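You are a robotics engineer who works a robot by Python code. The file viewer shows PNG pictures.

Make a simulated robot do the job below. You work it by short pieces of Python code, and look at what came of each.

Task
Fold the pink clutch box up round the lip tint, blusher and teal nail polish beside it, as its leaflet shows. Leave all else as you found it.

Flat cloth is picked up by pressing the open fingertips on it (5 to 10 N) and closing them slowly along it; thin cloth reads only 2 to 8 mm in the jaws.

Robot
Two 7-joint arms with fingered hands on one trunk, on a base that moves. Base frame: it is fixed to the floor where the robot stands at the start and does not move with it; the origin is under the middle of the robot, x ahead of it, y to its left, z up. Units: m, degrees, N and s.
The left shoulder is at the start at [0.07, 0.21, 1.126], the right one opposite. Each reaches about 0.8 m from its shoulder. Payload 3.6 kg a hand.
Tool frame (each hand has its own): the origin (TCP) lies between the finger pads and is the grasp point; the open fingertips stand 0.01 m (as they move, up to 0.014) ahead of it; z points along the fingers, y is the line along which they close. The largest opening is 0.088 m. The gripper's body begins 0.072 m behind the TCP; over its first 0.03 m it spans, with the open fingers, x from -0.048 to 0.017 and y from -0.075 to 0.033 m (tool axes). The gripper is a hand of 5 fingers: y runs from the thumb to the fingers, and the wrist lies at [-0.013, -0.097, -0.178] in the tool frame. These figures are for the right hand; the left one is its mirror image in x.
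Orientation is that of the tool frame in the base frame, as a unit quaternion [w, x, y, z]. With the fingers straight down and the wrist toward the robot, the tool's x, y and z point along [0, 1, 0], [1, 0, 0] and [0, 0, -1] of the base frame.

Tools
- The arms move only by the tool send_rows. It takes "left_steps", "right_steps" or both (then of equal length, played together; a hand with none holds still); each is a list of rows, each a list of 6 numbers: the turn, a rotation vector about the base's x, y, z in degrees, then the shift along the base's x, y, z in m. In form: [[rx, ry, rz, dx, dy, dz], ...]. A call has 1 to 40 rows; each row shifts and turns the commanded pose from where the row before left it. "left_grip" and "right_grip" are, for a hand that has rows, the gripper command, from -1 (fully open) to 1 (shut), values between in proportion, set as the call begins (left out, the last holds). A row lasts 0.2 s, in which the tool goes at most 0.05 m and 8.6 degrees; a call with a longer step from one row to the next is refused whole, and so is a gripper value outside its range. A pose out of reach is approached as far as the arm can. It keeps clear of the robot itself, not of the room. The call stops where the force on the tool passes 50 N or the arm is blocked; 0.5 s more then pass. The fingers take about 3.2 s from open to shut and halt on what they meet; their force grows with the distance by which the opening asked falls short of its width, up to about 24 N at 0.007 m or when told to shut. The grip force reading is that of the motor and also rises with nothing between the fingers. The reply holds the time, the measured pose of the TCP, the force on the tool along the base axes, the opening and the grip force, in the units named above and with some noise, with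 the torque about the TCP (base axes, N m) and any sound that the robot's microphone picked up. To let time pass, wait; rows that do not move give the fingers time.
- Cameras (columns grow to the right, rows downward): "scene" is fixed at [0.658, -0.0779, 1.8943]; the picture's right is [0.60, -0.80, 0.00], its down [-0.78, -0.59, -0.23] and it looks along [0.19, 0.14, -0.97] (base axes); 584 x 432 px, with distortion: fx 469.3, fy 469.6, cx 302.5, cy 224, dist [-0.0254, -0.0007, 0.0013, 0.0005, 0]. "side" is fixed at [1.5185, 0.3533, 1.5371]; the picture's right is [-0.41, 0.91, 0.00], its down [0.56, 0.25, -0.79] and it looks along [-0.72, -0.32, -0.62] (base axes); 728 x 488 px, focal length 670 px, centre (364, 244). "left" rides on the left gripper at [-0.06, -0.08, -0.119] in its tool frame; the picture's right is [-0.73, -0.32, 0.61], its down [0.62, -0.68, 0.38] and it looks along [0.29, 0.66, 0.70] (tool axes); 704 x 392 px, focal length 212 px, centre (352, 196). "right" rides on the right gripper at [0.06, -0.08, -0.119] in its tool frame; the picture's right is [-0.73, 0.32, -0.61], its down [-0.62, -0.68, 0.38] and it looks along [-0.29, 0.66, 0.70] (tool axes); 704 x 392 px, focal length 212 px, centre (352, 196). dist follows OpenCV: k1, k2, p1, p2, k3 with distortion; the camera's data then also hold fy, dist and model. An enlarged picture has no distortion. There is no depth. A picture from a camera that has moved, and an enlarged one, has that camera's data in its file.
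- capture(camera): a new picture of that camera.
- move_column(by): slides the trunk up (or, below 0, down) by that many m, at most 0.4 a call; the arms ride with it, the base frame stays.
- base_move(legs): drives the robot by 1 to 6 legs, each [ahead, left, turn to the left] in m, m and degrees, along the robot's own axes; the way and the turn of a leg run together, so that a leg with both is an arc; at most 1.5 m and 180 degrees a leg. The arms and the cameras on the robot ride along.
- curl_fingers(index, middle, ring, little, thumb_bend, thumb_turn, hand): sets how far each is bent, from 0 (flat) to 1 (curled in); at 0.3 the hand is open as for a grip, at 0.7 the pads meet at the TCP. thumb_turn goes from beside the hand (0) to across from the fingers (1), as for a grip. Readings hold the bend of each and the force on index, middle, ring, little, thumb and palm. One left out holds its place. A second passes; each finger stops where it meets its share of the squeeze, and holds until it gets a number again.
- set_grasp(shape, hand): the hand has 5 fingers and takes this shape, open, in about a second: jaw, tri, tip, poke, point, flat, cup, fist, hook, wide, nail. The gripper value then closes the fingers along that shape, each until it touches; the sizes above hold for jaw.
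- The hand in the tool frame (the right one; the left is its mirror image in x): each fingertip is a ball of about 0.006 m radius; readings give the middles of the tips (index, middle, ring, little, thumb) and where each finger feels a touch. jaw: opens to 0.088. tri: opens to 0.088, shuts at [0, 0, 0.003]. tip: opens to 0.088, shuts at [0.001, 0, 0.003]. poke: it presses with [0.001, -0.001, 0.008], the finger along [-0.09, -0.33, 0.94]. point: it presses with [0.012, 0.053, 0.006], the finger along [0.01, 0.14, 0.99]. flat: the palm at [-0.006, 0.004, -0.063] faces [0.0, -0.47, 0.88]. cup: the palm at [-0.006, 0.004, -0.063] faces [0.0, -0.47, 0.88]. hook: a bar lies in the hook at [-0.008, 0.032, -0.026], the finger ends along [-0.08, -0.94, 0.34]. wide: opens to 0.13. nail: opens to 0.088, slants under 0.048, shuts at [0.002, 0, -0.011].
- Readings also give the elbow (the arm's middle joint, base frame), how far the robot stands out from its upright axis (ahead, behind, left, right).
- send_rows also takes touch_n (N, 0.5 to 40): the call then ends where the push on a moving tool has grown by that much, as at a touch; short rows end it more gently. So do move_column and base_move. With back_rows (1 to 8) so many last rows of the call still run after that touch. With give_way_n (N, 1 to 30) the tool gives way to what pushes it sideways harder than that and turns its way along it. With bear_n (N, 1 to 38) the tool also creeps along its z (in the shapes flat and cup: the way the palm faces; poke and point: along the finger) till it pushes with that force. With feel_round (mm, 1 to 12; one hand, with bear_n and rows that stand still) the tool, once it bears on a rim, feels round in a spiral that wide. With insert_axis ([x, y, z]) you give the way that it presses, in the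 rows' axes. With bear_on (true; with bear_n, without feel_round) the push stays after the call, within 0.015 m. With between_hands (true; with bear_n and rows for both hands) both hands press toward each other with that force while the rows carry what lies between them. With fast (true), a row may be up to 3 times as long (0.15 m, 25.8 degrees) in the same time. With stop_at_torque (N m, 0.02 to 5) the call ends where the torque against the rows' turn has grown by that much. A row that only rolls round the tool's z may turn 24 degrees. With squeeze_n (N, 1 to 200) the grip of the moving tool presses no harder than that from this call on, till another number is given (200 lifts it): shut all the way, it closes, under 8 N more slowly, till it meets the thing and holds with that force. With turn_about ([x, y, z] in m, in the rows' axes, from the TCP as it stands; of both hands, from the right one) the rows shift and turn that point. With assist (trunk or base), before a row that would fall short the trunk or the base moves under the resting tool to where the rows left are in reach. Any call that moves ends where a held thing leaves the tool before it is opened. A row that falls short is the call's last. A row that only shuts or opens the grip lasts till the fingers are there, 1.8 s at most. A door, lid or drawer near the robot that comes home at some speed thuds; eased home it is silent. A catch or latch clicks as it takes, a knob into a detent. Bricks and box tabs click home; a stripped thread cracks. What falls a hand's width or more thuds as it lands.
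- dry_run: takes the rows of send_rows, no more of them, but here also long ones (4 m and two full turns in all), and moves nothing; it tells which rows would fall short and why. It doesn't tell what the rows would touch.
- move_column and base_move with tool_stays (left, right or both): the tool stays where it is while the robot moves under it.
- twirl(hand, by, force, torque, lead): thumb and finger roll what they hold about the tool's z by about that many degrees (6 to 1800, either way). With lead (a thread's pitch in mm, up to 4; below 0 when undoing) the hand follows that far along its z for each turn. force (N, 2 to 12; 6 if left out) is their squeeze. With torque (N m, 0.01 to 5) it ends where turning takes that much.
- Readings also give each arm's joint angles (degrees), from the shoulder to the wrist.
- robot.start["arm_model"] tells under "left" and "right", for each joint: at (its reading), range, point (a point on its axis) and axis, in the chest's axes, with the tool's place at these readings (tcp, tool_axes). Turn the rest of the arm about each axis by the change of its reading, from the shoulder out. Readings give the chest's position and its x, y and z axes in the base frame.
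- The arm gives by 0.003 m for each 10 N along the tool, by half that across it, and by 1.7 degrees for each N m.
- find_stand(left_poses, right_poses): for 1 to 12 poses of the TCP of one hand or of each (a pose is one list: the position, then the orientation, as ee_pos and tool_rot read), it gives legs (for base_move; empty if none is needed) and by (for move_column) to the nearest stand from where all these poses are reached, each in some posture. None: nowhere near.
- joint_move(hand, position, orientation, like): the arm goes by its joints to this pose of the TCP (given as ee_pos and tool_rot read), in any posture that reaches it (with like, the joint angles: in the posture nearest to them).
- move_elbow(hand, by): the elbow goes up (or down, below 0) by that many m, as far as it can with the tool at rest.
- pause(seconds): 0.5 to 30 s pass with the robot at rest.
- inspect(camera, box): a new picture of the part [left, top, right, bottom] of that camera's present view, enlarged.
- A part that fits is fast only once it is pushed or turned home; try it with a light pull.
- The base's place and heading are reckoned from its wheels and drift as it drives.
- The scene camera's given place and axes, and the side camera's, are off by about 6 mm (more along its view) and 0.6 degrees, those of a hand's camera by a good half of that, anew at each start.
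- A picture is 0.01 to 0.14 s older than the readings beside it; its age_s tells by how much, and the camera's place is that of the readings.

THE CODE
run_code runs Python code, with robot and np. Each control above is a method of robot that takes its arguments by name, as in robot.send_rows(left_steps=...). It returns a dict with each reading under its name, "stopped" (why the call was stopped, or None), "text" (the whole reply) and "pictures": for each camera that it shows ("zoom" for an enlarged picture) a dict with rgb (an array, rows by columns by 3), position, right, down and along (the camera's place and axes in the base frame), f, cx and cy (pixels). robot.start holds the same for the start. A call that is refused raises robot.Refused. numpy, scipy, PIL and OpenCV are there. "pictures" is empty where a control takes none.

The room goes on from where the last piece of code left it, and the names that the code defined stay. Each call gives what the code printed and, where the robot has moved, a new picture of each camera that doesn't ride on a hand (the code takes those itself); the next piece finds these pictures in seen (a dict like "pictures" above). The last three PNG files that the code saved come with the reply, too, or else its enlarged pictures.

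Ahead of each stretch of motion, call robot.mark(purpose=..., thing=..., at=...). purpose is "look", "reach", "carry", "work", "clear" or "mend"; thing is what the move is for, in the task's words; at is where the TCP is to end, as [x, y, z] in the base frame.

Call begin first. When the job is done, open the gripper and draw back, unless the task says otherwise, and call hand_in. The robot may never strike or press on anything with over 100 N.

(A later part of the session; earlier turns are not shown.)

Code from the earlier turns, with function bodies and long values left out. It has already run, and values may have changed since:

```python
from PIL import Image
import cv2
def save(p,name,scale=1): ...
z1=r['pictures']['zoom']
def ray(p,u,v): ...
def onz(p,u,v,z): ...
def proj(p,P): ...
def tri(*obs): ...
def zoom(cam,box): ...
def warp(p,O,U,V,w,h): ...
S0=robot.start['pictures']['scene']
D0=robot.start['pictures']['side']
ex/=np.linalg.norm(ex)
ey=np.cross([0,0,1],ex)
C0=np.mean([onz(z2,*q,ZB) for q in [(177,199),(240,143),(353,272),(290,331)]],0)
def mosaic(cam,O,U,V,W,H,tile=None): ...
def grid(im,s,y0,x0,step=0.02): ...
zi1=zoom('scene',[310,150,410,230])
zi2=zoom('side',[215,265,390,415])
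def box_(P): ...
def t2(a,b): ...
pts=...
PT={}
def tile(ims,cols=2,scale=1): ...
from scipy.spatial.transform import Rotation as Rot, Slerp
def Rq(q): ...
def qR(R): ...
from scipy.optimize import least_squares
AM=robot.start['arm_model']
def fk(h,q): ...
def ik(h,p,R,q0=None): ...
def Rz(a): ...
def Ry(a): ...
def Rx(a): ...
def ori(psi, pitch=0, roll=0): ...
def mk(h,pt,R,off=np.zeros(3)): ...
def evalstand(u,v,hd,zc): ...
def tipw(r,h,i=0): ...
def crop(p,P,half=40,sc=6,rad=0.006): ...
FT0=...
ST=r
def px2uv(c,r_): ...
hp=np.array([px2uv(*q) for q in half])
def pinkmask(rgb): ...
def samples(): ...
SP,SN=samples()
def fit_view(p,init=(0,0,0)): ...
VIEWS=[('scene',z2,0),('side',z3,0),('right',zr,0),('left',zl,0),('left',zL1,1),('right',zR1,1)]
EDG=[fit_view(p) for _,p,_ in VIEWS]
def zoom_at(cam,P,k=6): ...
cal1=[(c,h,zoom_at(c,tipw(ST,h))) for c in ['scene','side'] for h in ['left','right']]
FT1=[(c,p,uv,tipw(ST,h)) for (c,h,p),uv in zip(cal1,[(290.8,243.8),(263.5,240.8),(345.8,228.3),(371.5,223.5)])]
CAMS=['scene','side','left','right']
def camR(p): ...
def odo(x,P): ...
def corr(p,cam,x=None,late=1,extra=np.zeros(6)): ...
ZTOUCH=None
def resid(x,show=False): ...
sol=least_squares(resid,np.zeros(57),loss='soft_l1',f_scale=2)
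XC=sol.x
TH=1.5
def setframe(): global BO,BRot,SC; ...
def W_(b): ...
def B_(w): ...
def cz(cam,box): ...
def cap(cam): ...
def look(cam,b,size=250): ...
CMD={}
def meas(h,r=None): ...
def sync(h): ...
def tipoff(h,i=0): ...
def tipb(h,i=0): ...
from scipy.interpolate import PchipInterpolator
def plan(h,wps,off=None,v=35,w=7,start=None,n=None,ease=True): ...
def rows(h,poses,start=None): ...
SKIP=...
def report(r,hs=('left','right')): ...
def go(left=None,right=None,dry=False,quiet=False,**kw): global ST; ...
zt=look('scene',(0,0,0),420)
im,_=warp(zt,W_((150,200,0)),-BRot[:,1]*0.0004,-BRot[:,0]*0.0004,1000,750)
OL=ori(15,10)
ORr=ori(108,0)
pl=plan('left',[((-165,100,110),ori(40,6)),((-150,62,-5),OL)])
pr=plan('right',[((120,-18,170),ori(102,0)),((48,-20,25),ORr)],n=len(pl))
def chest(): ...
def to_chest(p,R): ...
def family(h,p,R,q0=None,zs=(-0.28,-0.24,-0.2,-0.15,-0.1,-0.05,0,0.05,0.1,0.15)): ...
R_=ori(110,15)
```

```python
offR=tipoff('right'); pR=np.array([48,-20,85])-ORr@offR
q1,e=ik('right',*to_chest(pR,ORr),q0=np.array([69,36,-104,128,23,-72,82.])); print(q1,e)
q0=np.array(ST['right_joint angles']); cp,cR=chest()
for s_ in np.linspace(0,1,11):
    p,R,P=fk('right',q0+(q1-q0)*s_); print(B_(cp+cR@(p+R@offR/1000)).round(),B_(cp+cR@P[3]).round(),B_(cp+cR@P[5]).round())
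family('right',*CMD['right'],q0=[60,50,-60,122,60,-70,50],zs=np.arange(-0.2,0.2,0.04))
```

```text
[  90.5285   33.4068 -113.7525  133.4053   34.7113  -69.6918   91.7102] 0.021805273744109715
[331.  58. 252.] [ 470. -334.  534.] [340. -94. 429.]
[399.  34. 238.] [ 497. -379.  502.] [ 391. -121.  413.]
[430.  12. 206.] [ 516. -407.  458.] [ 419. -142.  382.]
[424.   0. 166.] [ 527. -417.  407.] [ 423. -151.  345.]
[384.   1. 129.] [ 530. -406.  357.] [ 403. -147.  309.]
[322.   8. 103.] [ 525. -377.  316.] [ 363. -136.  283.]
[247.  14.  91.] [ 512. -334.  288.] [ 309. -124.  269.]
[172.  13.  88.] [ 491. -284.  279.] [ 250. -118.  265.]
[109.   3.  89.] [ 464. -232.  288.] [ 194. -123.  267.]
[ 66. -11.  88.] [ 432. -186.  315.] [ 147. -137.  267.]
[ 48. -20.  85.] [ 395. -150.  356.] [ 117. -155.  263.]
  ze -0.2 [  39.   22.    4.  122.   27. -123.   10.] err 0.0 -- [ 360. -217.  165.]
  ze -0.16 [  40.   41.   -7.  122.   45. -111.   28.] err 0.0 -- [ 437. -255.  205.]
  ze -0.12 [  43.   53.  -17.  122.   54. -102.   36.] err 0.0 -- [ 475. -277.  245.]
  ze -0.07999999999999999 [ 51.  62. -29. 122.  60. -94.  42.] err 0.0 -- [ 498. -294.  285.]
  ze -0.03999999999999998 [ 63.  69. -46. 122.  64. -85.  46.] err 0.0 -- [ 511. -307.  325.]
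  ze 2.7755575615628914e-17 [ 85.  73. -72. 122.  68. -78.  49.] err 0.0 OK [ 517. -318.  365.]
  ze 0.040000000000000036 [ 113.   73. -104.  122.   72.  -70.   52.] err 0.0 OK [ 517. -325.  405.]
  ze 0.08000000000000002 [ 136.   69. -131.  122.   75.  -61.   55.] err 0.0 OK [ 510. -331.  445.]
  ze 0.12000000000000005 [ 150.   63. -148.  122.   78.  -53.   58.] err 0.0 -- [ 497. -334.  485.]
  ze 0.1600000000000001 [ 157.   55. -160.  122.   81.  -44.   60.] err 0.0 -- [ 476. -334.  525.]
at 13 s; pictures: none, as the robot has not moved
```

```python
def ikz(h,p,R,ze,q0):
    pc,Rc=to_chest(p,R)
    def f(q):
        pp,RR,P=fk(h,q); return np.r_[(pp-pc)*1000,cv2.Rodrigues(RR@Rc.T)[0].ravel()*200,(P[3][2]-ze)*50]
    return least_squares(f,np.array(q0,float)).x
for tp,O_,ze in [((60,-10,150),ori(112,8),-0.12),((60,-10,150),ori(115,15),-0.2),((60,-10,150),ori(120,15),-0.24),((60,-10,150),ori(108,0),-0.05),((60,-15,130),ori(120,10),-0.2)]:
    q1=ikz('right',np.array(tp)-O_@offR,O_,ze,[55,37,-89,128,21,-77,70]); print(tp,q1.round())
    print('  ',[tuple(B_(cp+cR@(lambda a:a[0]+a[1]@offR/1000)(fk('right',q0+(q1-q0)*s_))).round().astype(int).tolist()) for s_ in np.linspace(0,1,9)])
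Sc=corr(S0,'scene');Dc=corr(D0,'side')
for a,b in [((416,248),(194,274)),((408,219),(202,304)),((404,192),(207,334)),((502,293),(71,248))]: print(B_(tri((Sc,*a),(Dc,*b))[0]).round())
LEAF=np.array([B_(tri((corr(z1,'scene'),399,305),(Dc,389,132))[0]),B_(onz(corr(z1,'scene'),313,420,BO[2]+0.002)),B_(onz(corr(z1,'scene'),157,183,BO[2]+0.002))]); print(LEAF.round())
```

```text
(60, -10, 150) [ 58.  43. -73. 139.  31. -82.  61.]
   [(331, 58, 252), (393, 30, 233), (417, 6, 199), (404, -6, 161), (361, -6, 129), (294, 1, 113), (216, 7, 114), (135, 5, 128), (60, -10, 150)]
(60, -10, 150) [ 33.  39. -52. 141.  21. -80.  43.]
   [(331, 58, 252), (383, 33, 226), (404, 10, 189), (394, -5, 150), (356, -9, 117), (297, -6, 98), (224, -1, 98), (142, 0, 116), (60, -10, 150)]
(60, -10, 150) [ 22.  32. -38. 140.  26. -80.  26.]
   [(331, 58, 252), (376, 34, 224), (393, 12, 187), (382, -3, 148), (346, -9, 116), (289, -9, 96), (218, -5, 95), (140, -3, 113), (60, -10, 150)]
(60, -10, 150) [ 78.  40. -87. 136.  45. -82.  73.]
   [(331, 58, 252), (400, 29, 239), (423, 6, 206), (403, -3, 168), (348, 2, 139), (272, 11, 127), (189, 13, 130), (115, 5, 140), (60, -10, 150)]
(60, -15, 130) [ 33.  40. -50. 138.  29. -78.  36.]
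   [(331, 58, 252), (382, 33, 227), (403, 10, 191), (393, -4, 151), (357, -10, 116), (298, -8, 94), (225, -5, 89), (143, -5, 102), (60, -15, 130)]
[265.  45.  53.]
[300. 100.  51.]
[336. 150.  53.]
[ 334. -143.   57.]
[[ 79. 251. 265.]
 [-71. 269.   2.]
 [-25. 683.   2.]]
at 13 s; pictures: none, as the robot has not moved
```

```python
O_=ori(110,3); p_=np.array([55,-15,130])-O_@offR
q1=ikz('right',p_,O_,-0.08,[55,37,-89,128,21,-77,70]); print(q1.round())
def mark(purpose,thing,poses): robot.mark(purpose=purpose,thing=thing,at=[float(a) for a in W_(poses[-1][0])])
mark('reach','pink clutch box',[(np.array([48,-20,8])-ORr@offR,ORr)])
ST=robot.joint_move(hand='right',position=W_(p_).tolist(),orientation=qR(BRot@O_),like=q1.tolist()); CMD['right']=(p_,O_); report(ST)
pl=plan('left',[((-160,100,110),ori(40,6)),((-146,62,-6),OL)]); pr=plan('right',[((48,-20,17),ORr)],n=len(pl))
go(left=pl,right=pr,dry=True)
```

```text
[ 71.  41. -86. 137.  36. -81.  71.]
stopped: None | time: 16.3 | chest position: [0.5995, -0.592, 1.2275]
  left tcp [-156.1   87.8  272. ] tip [-138.2  167.9  292.8] err [-2.4  0.3 -0.1] 0.1deg F [-0.73  0.05 -0.2 ] ff [0.0, 0.0, 0.0, 0.1, 0.0, 0.1] w 0.0388 q [ 97  58 -82 116  68 -81  58] elb [-422. -159.  393.]
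  right tcp [ 84.2 -59.9 127.6] tip [ 55.2 -14.  130.4] err [0.2 1.  0.4] 0.3deg F [-0.96  0.2  -1.1 ] ff [0.0, 0.1, 0.1, 0.0, 0.0, 0.1] w 0.0 q [ 79  41 -94 138  37 -77  77] elb [ 426. -178.  316.]
12 rows: every row is in reach
left fingertips at the last pose, as now bent (base frame): [[0.557, -0.055, 0.855], [0.465, -0.042, 0.866], [0.462, -0.029, 0.87], [0.461, -0.02, 0.873], [0.505, -0.069, 0.853]]
right fingertips at the last pose, as now bent (base frame): [[0.731, -0.178, 0.878], [0.756, -0.235, 0.927], [0.769, -0.236, 0.93], [0.78, -0.236, 0.934], [0.73, -0.206, 0.9]]
at 16 s; pictures: scene, side
```

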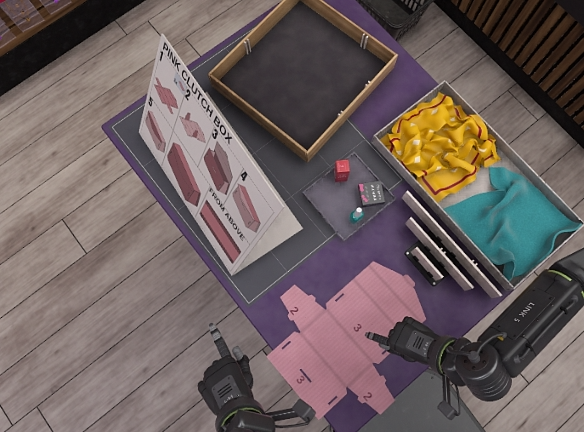

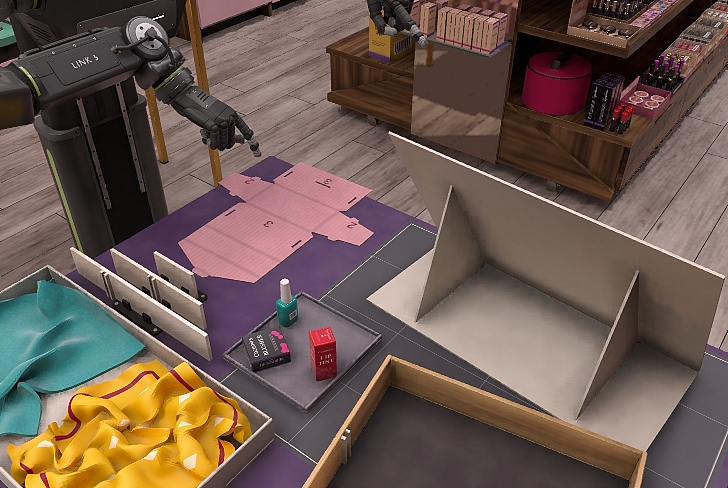

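```python
sync('left')
pl=plan('left',[((-160,100,110),ori(40,6)),((-144,62,-4),OL)]); pr=plan('right',[((48,-20,16),ORr)],n=len(pl))
go(left=pl,right=pr)
r=go(right=plan('right',[((48,-20,4),None)],v=1.5,ease=False),touch_n=2.0)
tile([look('scene',(-40,0,0),330),look('side',(-40,0,20),300),cap('left'),cap('right')]).save('a.png')
```

```text
stopped: None | time: 19.1 | left joints allow a turn about the tool's z of: [110.0, -30.0] | right joints allow a turn about the tool's z of: [10.0, -60.0] | chest position: [0.599, -0.5919, 1.2276]
  left tcp [-221.    52.1  -38.5] tip [-144.6   62.5   -3.6] err [-0.5  0.2  0.3] 0.2deg F [0.49 0.11 0.4 ] ff [0.0, 0.0, 0.0, 0.0, 0.0, 0.0] w 0.0388 q [ 54  63 -85  83 132 -39 -85] elb [-439. -204.  271.]
  right tcp [ 75.8 -67.7  16.8] tip [ 48.5 -20.8  16.8] err [ 0.4 -0.8  0.8] 0.2deg F [0.75 0.78 0.7 ] ff [0.0, 0.1, 0.0, 0.1, 0.0, 0.1] w 0.0 q [  73   34 -110  127   22  -70   86] elb [ 398. -169.  276.]
stopped: stopped in row 8 (right hand): the force on the tool changed by as much as was asked; the commanded pose now lies on the row's line, as far along as the tool got | time: 21.5 | right_touch: [[0.0111, 0.0519, 0.0048], -, -, -, -] | right joints allow a turn about the tool's z of: [10.0, -60.0] | chest position: [0.5986, -0.5912, 1.2258] | stopped in row 8 (right hand): the force on the tool changed by as much as was asked; the commanded pose now lies on the row's line, as far along as the tool got
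  left tcp [-221.2   52.3  -38.6] tip [-144.7   62.8   -3.8] err [-0.7  0.4  0.2] 0.3deg F [ 0.2   0.04 -0.4 ] ff [0.0, 0.0, 0.0, 0.0, 0.1, 0.0] w 0.0388 q [ 54  63 -85  83 132 -39 -85] elb [-439. -204.  271.]
  right tcp [ 74.6 -66.1   6.5] tip [ 48.6 -19.7   7.1] err [-0.7  0.8  2.5] 0.3deg F [-0.06 -1.14  1.3 ] ff [0.9, 0.1, 0.1, 0.0, 0.0, 0.1] w 0.0806 q [  71   34 -110  126   20  -70   86] elb [ 395. -166.  269.]
at 22 s; pictures: scene, side, a.png
```

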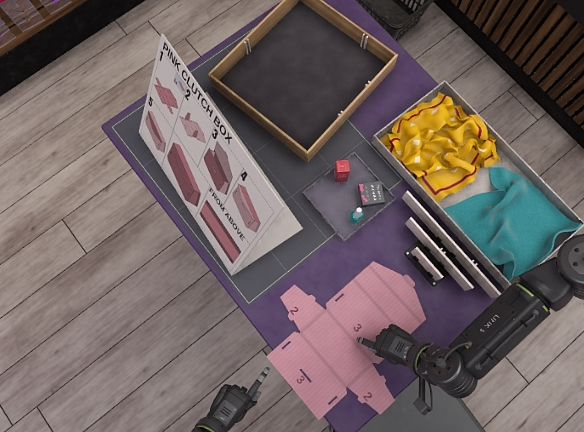

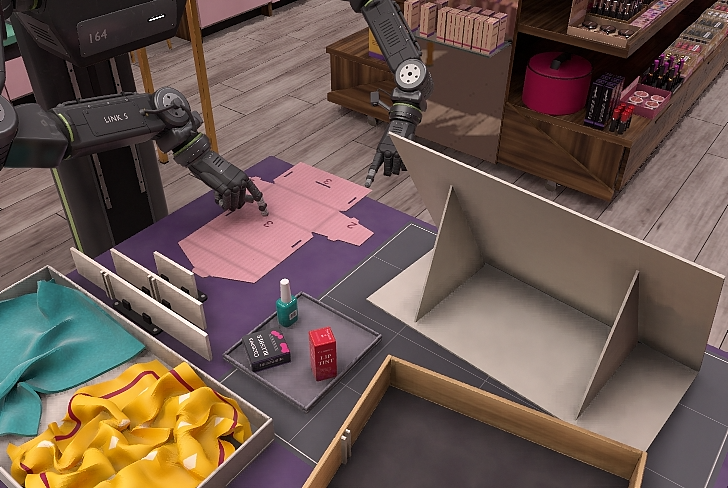

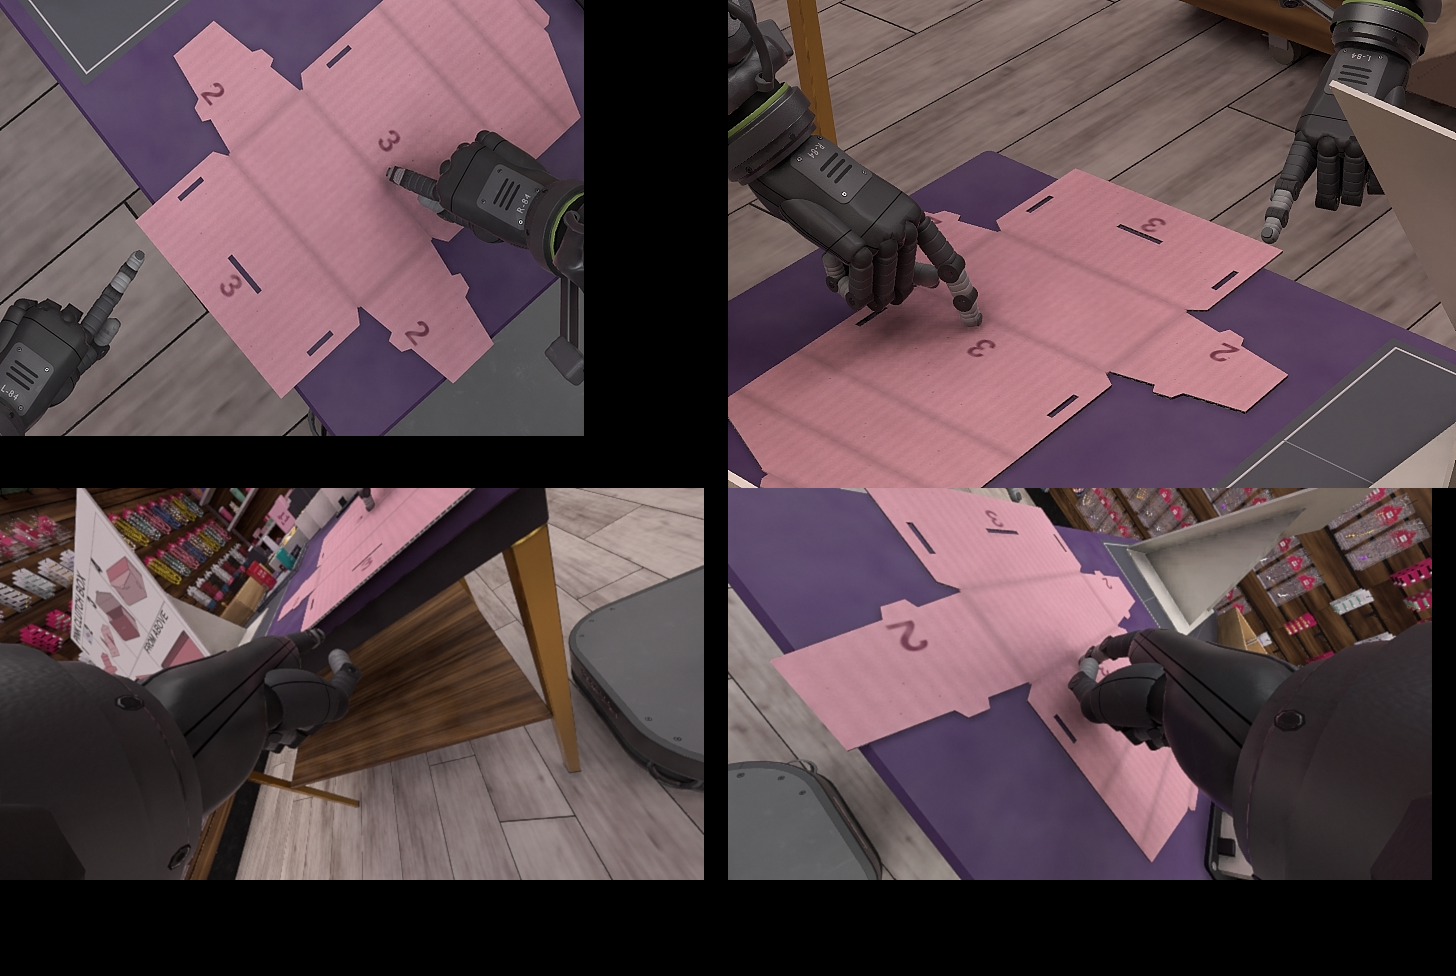

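```python
SKIP=SKIP+('joints allow','chest position','stopped in')
def still(h,n): return [CMD[h]]*n
def arcb(g,r_=155,v=62): return (38-r_*np.cos(np.radians(g)),v,r_*np.sin(np.radians(g)))
pl=plan('left',[((-131,62,-13),None),((-118,62,-16),None),((-117.5,62,0),None),(arcb(6,154),None),(arcb(12,153),None),(arcb(18,152),None)],v=10)
mark('work','pink clutch box',pl)
go(right=still('right',3),bear_n=4,bear_on=True)
go(left=pl+[pl[-1]]*2)
va=look('scene',(-20,0,20),350); vb=look('side',(-20,0,30),300); vc=cap('left'); vd=cap('right')
tile([va,vb,vc,vd]).save('a.png')
```

```text
stopped: None | time: 22.3 | right_still pressing with: 4 | right_touch: [[0.0122, 0.0536, 0.0042], -, -, -, -]
  left tcp [-221.2   51.9  -38.3] tip [-144.7   62.5   -3.5] err [-0.7  0.1  0.5] 0.3deg F [0.28 0.12 0.08] ff [0.0, 0.0, 0.1, 0.0, 0.0, 0.0] w 0.0388 q [ 54  63 -85  83 132 -39 -85] elb [-439. -204.  271.]
  right tcp [ 75.5 -66.6   4.4] tip [ 47.1 -20.2   5.3] err [ 0.9 -0.4 -2.1] 0.1deg F [ 0.04 -0.36  1.71] ff [3.4, 0.0, 0.1, 0.0, 0.0, 0.0] w 0.0001 q [  71   34 -110  126   20  -69   86] elb [ 398. -171.  270.]
stopped: None | time: 26.4 | left_touch: [[-0.0088, 0.0761, -0.038], -, -, -, -] | right_still pressing with: 4 | right_touch: [[0.0134, 0.0533, 0.0035], -, -, -, -]
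  left tcp [-181.3   52.6   11. ] tip [-106.4   65.6   46.5] err [ 1.7  0.7 -1.2] 0.3deg F [-0.16 -0.16 -0.4 ] ff [0.5, 0.0, 0.0, 0.1, 0.0, 0.1] w 0.0389 q [ 62  64 -89  93 124 -37 -69] elb [-446. -200.  290.]
  right tcp [ 75.  -66.4   4.2] tip [ 48.  -19.4   5.4] err [-0.6  0.2 -0.2] 0.4deg F [ 0.6  -0.45  3.9 ] ff [3.8, 0.0, 0.1, 0.1, 0.0, 0.0] w 0.0001 q [  71   34 -110  126   20  -70   87] elb [ 398. -171.  270.]
at 27 s; pictures: scene, side, a.png
```

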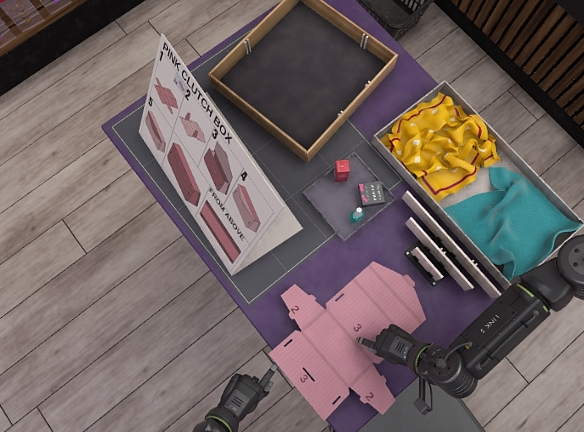

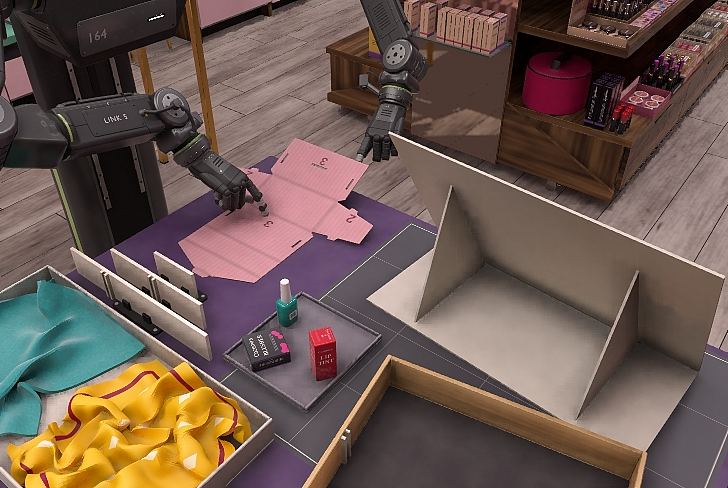

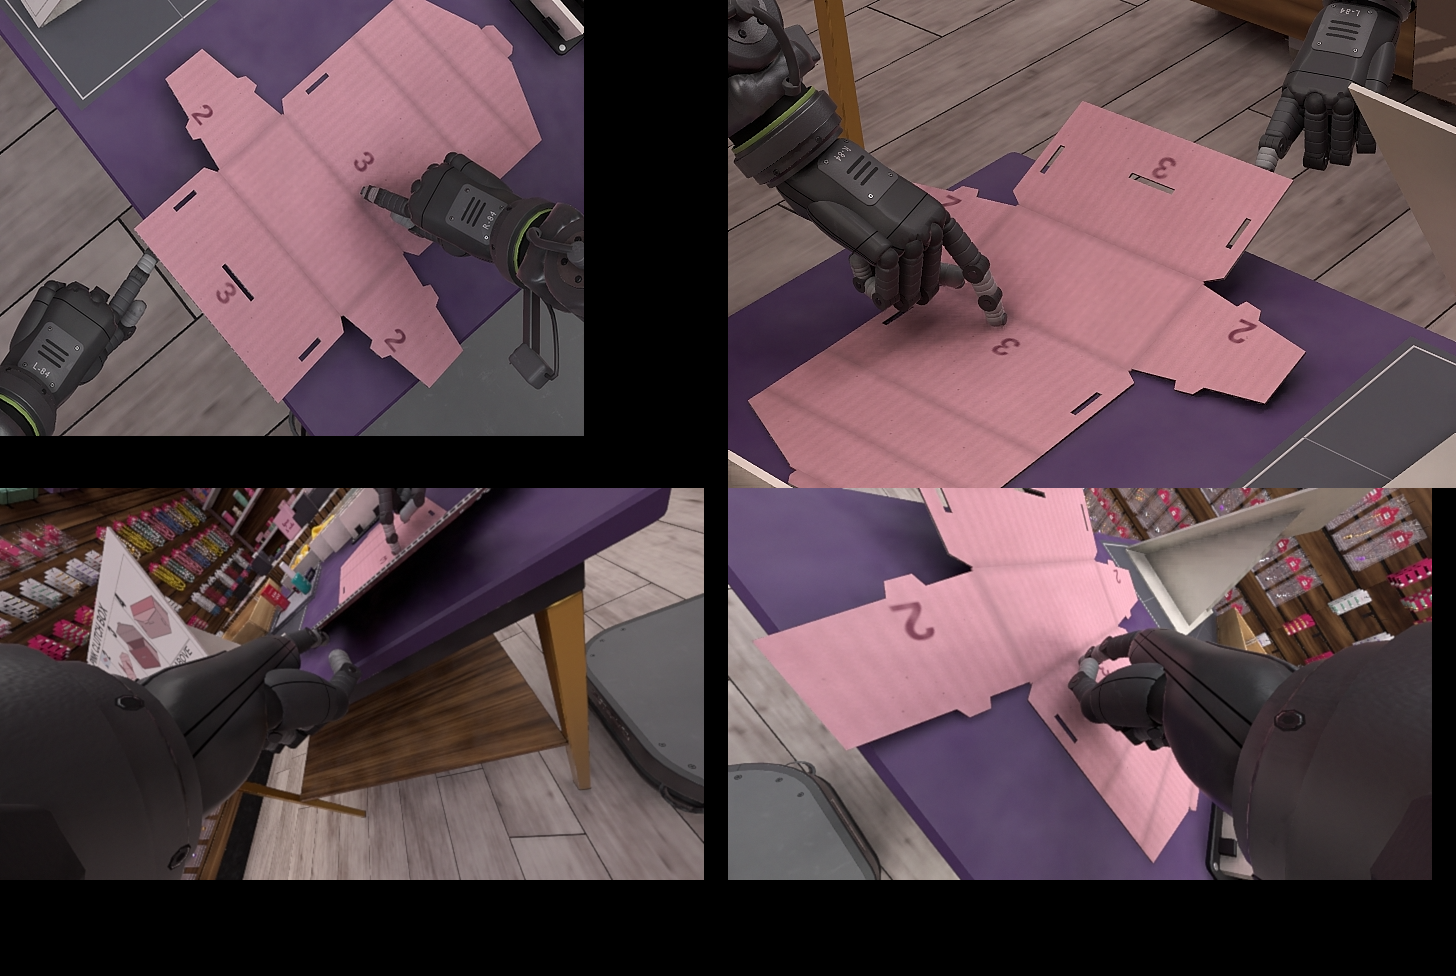

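```python
HP=hp*SC; HU=38.0; HV=75.3; LB=89.7; LL=46.7; LF=40.5; LT=10.6
def sym(a): a=np.array(a,float); return np.vstack([a,a[::-1]*[1,-1]])
# panel coords: (distance from hinge, along hinge); normal +z = inner face
POLY={'base':np.array([[-HU,-HV],[HU,-HV],[HU,HV],[-HU,HV]]),
'front':sym([(0,74.2),(7.7,84.85),(87.3,84.85)]),'back':sym([(0,74.2),(7.7,84.85),(LB,84.85)]),
'lid':sym([(0,84.85),(LL,84.85)]),'flap':sym([(0,84.85),(14.2,84.85),(LF,21.8),(LF,16)]),'tab':sym([(0,16),(5.3,16),(LT,11.9)])}
POLY['endL']=POLY['endR']=sym([(-q[1]-HV,-q[0]) for q in HP[3:9]])
SLOT={'front':[np.array([(27.3,s_*72.8),(51,s_*72.8),(51,s_*76.9),(27.3,s_*76.9)]) for s_ in(1,-1)]+[np.array([(47.2,-17.4),(51.5,-17.4),(51.5,17.4),(47.2,17.4)])]}
SLOT['back']=SLOT['front'][:2]
BS=dict(u=0,v=0,yaw=0,tb=0,tf=0,endL=0,endR=0,front=0,back=0,lid=0,flap=0,tab=0)
def frames(s):
    def mul(A,B): return (A[0]+A[1]@B[0],A[1]@B[1])
    T=lambda x,y=0,z=0,R=np.eye(3):(np.array([x,y,z],float),R)
    b=T(s['u'],s['v'],TH/2,Rz(s['yaw']))
    b=mul(mul(b,T(HU,R=Ry(s['tb']))),T(-HU)); b=mul(mul(b,T(-HU,R=Ry(-s['tf']))),T(HU))
    F={'base':b}
    F['back']=mul(b,T(HU,R=Ry(-s['back']))); F['lid']=mul(F['back'],T(LB,R=Ry(-s['lid']))); F['flap']=mul(F['lid'],T(LL,R=Ry(-s['flap']))); F['tab']=mul(F['flap'],T(LF,R=Ry(-s['tab'])))
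    F['front']=mul(b,T(-HU,R=Rz(180)@Ry(-s['front']))); F['endL']=mul(b,T(0,HV,R=Rz(90)@Ry(-s['endL']))); F['endR']=mul(b,T(0,-HV,R=Rz(-90)@Ry(-s['endR'])))
    return F
def pp(panel,d,a=0,n=0,s=None,**kw):
    o,R=frames({**(s or BS),**kw})[panel]; return o+R@np.array([d,a,n],float)
def overlay(p,s=None,sc=2,tips=True):
    F=frames(s or BS); im=cv2.resize(p['rgb'],None,fx=sc,fy=sc,interpolation=cv2.INTER_CUBIC)
    for k,(o,R) in F.items():
        for poly in [POLY[k]]+SLOT.get(k,[]):
            P=W_(o+np.c_[poly,np.zeros(len(poly))]@R.T)
            if ((P-p['position'])@p['along']).min()<0.01: continue
            cv2.polylines(im,[np.round((proj(p,P)*sc-0.5)*16).astype(np.int32)],True,(0,255,0),1,cv2.LINE_AA,4)
    if tips:
        for h in('left','right'):
            P=W_(tipb(h)); z=(P-p['position'])@p['along']
            if z>0.02: cv2.circle(im,tuple((proj(p,P)*sc).astype(int).tolist()),int(p['f']*0.0056/z*sc),(255,255,0),1,cv2.LINE_AA)
    return im
def fitpts(obs,keys,s=None,tie=None):
    """obs: (picture,(px,py),panel,d,a[,n])"""
    s=dict(s or BS)
    def mk_(x):
        t={**s,**dict(zip(keys,map(float,x)))}
        if tie: tie(t)
        return t
    f=lambda x:np.concatenate([(proj(o[0],W_(pp(*o[2:],s=mk_(x))))-o[1]) for o in obs])
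    r_=least_squares(f,[s[k] for k in keys]); print('res px',r_.fun.round(1)); t=mk_(r_.x); print({k:round(v,1) for k,v in t.items()}); return t
def tie(t): t['back']=t['tb']
BS=fitpts([(vb,(1083-728,101),'front',87.3,84.85,.75),(vb,(1293-728,179),'front',87.3,-84.85,.75),(vb,(1203-728,281),'base',-38,75,.75),(vb,(1018-728,205),'base',-38,-75,.75),(vb,(1305-728,352),'endL',86,21.2,.75),(vb,(1266-728,403),'endL',86,-21.2,.75),(va,(134,231),'front',87.3,-84.85,.75),(va,(277,402),'front',87.3,84.85,.75),(va,(541,139),'flap',14.2,-84.85,.75)],['tb','front','endL','u','v','yaw'],tie=tie)
tile([overlay(va),overlay(vb)],1).save('a.png')
```

```text
res px [-0.8 -0.3  0.6  0.9  1.   0.8 -0.9 -0.7  1.3 -0.6 -0.5  0.4 -0.6 -1.5
  0.8  1.9  0.6  0.3]
{'u': -0.0, 'v': 0.1, 'yaw': 0.1, 'tb': 17.1, 'tf': 0, 'endL': -0.3, 'endR': 0, 'front': 7.1, 'back': 17.1, 'lid': 0, 'flap': 0, 'tab': 0}
at 27 s; pictures: a.png
```

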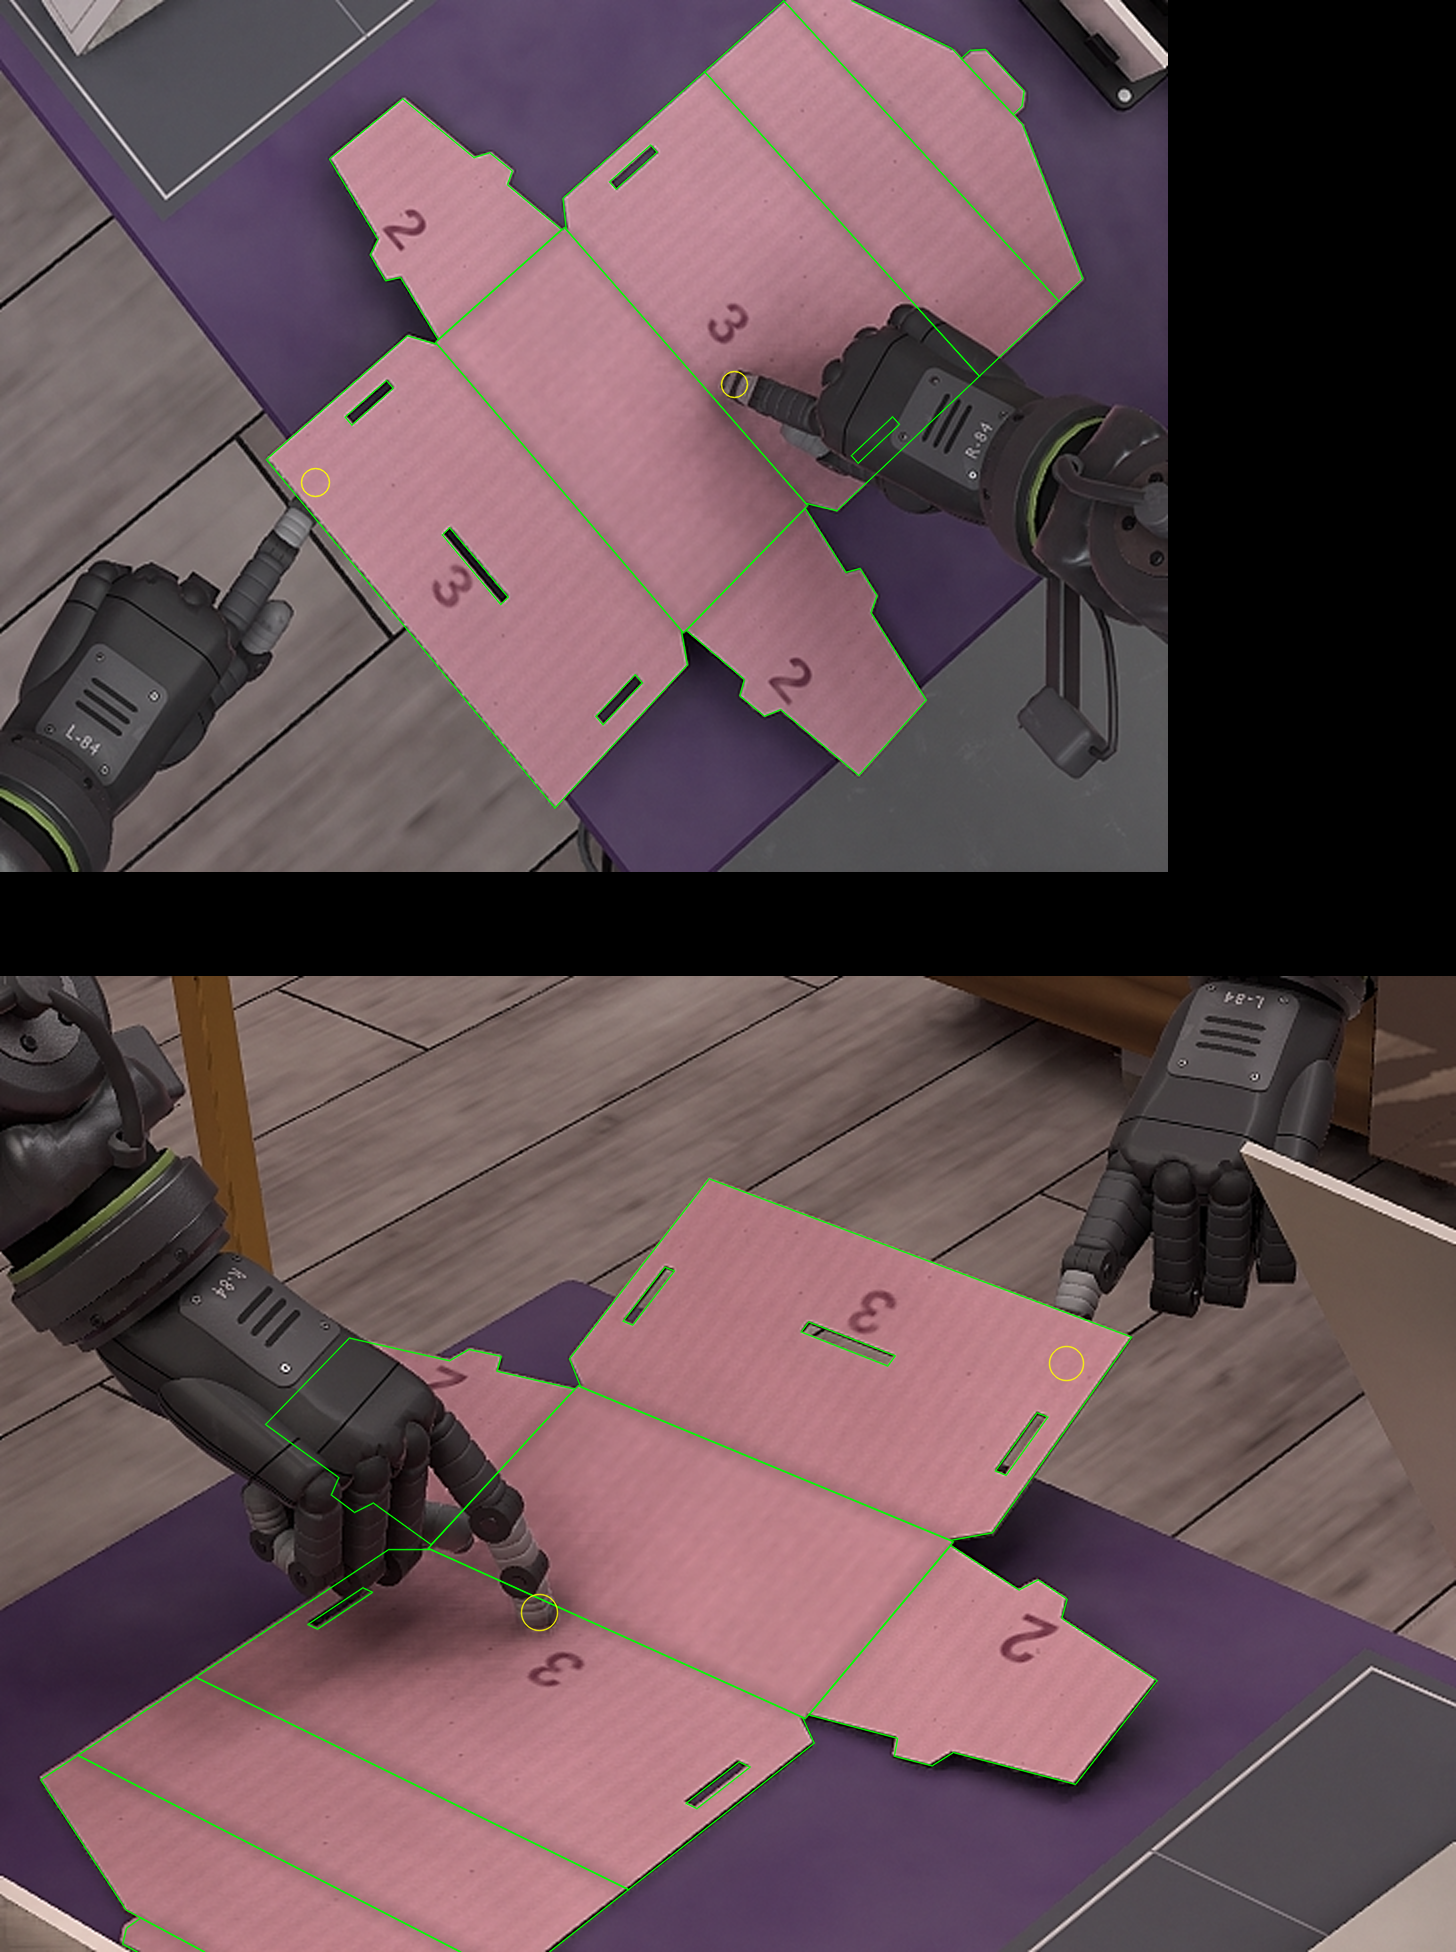

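```python
wps=[(pp('front',73,-64,-7.5 if g<30 else -6.4,tb=g,back=g,front=8),None) for g in (24,30,36,42)]
print(np.array([w[0] for w in wps]).round(1))
pl=plan('left',wps,v=12); mark('work','pink clutch box',pl)
go(left=pl+[pl[-1]]*2)
def four(b=(0,0,40),size=330):
    global va,vb,vc,vd
    va=look('scene',b,size); vb=look('side',b,size*0.85); vc=cap('left'); vd=cap('right')
def show(name='a.png',ov=True,sc=1):
    tile([overlay(p,sc=sc) if ov else p['rgb'] for p in (va,vb,vc,vd)]).save(name)
four((-10,0,50)); BS.update(tb=42,back=42,front=8); show(ov=False); show('b.png')
```

```text
[[-97.5  63.9  64. ]
 [-89.5  63.9  78.7]
 [-80.6  63.9  91.5]
 [-70.5  64.  103.4]]
stopped: None | time: 29.1 | left_touch: [[-0.022, 0.0896, -0.0253], -, -, -, -] | right_still pressing with: 4 | right_touch: [[0.0129, 0.054, 0.0041], -, -, -, -]
  left tcp [-145.1   51.7   66.5] tip [-65.4  56.  106.4] err [ 0.3  0.5 -1.3] 0.4deg F [-0.32  0.1  -0.39] ff [0.6, 0.0, 0.0, 0.0, 0.0, 0.1] w 0.0391 q [ 70  64 -90 101 115 -38 -53] elb [-445. -188.  313.]
  right tcp [ 75.  -66.2   4.4] tip [ 48.3 -20.6   5.1] err [-0.5  0.4  0. ] 0.4deg F [0.65 0.22 3.48] ff [4.1, 0.1, 0.0, 0.0, 0.0, 0.0] w 0.0806 q [  71   34 -110  126   20  -70   87] elb [ 398. -171.  270.]
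at 29 s; pictures: scene, side, a.png, b.png
```

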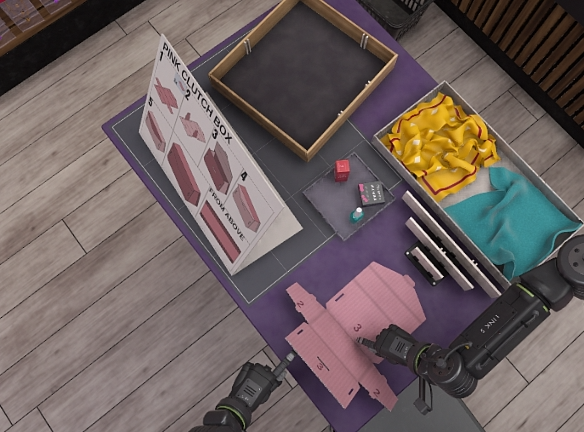

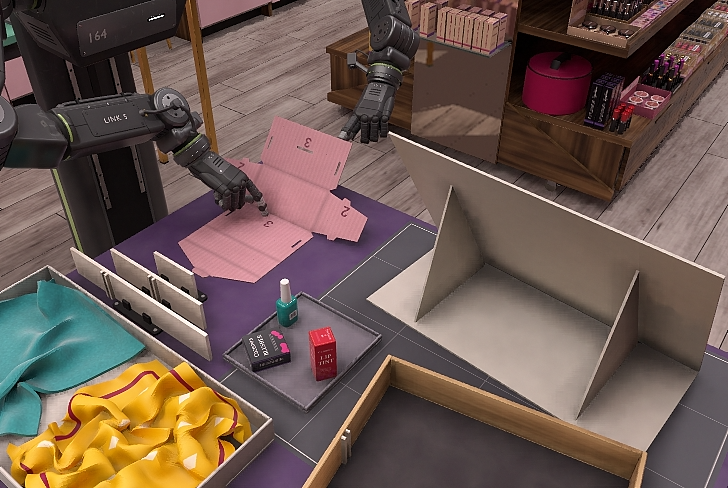

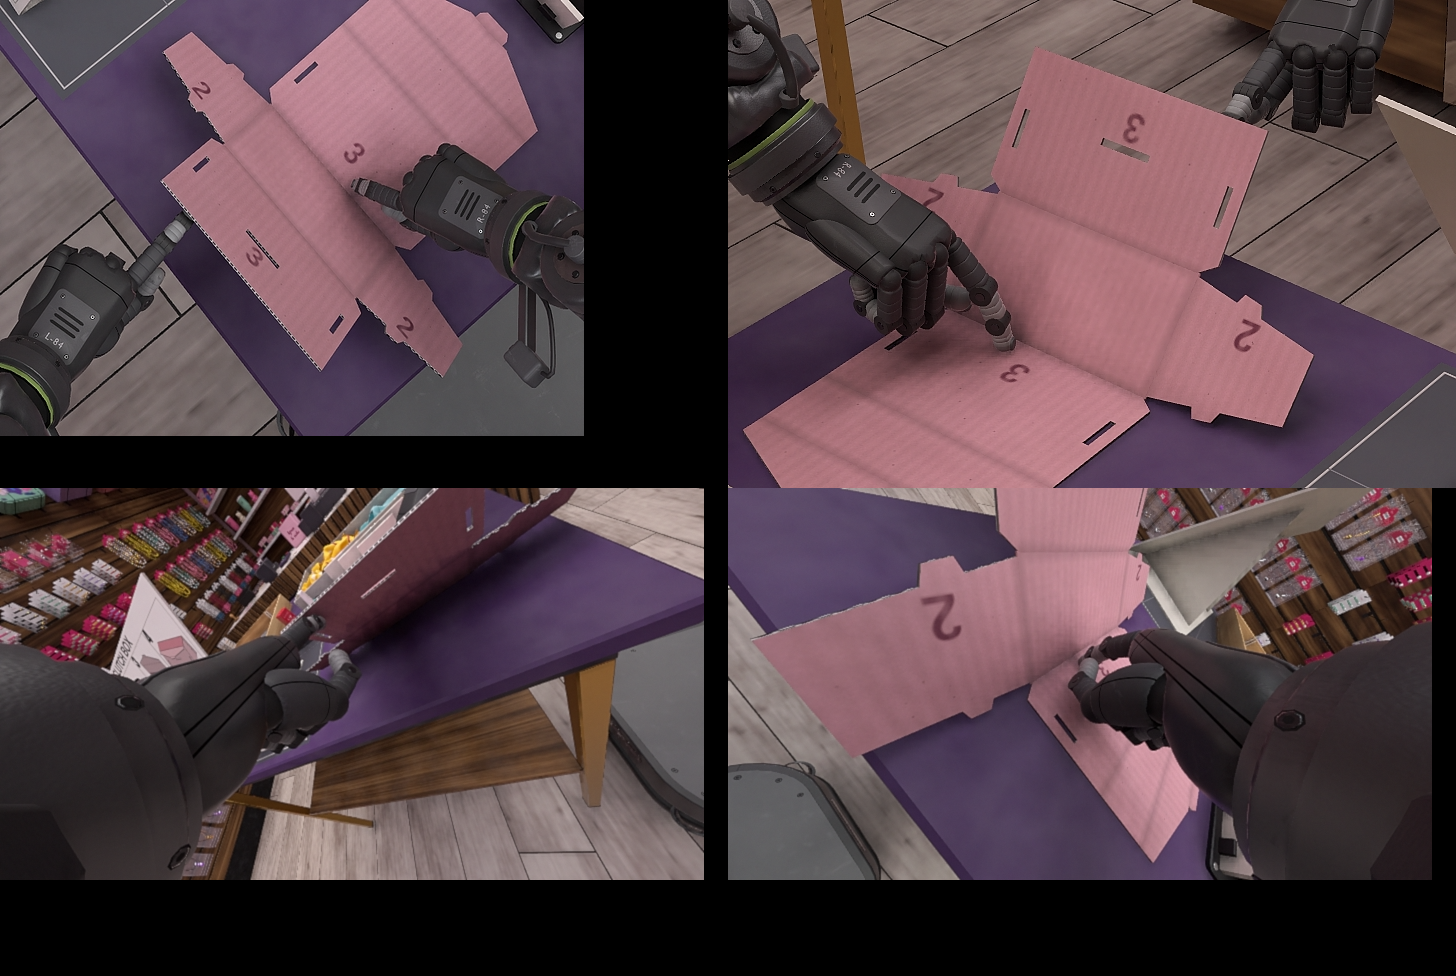

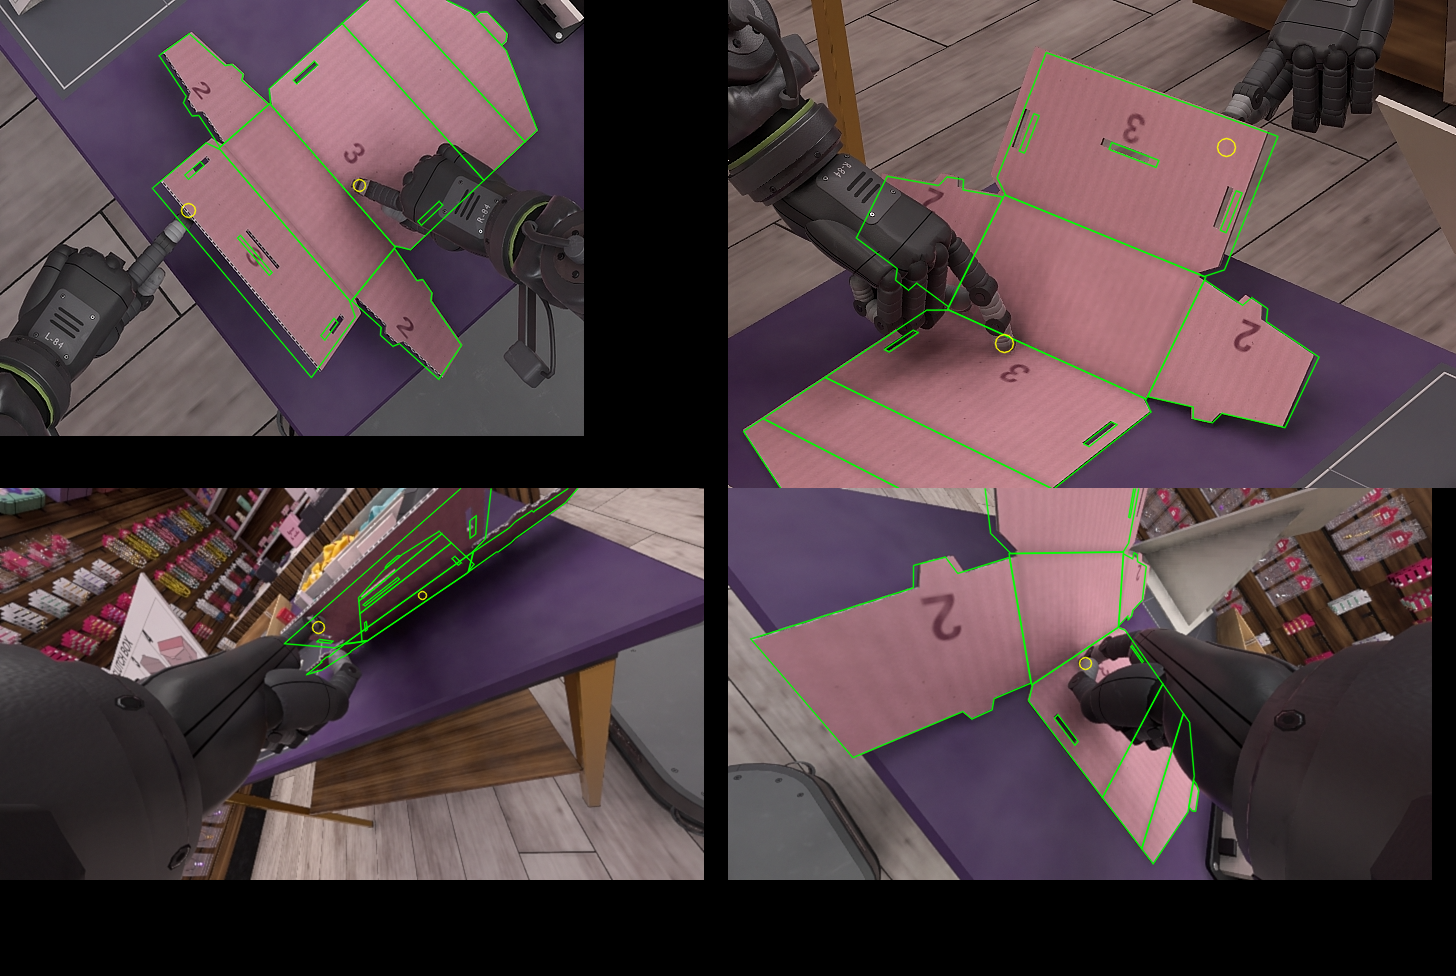

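```python
print(ST['left_fingertips'],ST['left_bend']); print(ST['right_fingertips'],ST['right_bend'])
BS=fitpts([(vb,(1037-728,48),'front',87.3,84.85,.75),(vb,(1267-728,131),'front',87.3,-84.85,.75),(vb,(1200-728,272),'base',-38,75,.75),(vb,(1314-728,355),'endL',86,21.2,.75),(vb,(1283-728,426),'endL',86,-21.2,.75),(va,(162,181),'front',87.3,-84.85,.75),(va,(321,369),'front',87.3,84.85,.75)],['tb','front','endL'],tie=tie)
tile([overlay(look('scene',tipb('left')+[-40,0,0],160),sc=1),overlay(look('side',tipb('left')+[-40,0,0],160),sc=1),overlay(look('side',tipb('right')+[0,0,20],60),sc=1),overlay(look('left',tipb('left'),100),sc=1)]).save('a.png')
```

```text
[[-0.017, 0.0837, -0.026], [0.0071, -0.0059, -0.0481], [0.0213, -0.0077, -0.053], [0.0296, -0.0075, -0.0556], [-0.0212, 0.0302, -0.0293]] [0.0, 1.0, 1.0, 1.0, 1.0, 0.8]
[[0.0115, 0.0516, -0.0002], [-0.0078, -0.006, -0.0491], [-0.0209, -0.0087, -0.0516], [-0.0311, -0.009, -0.0564], [0.0146, 0.0262, -0.0222]] [0.29, 1.0, 1.0, 1.0, 0.99, 0.87]
res px [-1.4 -1.7  1.7 -0.6 -0.1  1.6  0.4 -0.8 -0.2  0.5 -1.  -0.9  0.5  1.6]
{'u': -0.0, 'v': 0.1, 'yaw': 0.1, 'tb': 46.5, 'tf': 0, 'endL': 0.1, 'endR': 0, 'front': 6.7, 'back': 46.5, 'lid': 0, 'flap': 0, 'tab': 0}
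at 29 s; pictures: a.png
```

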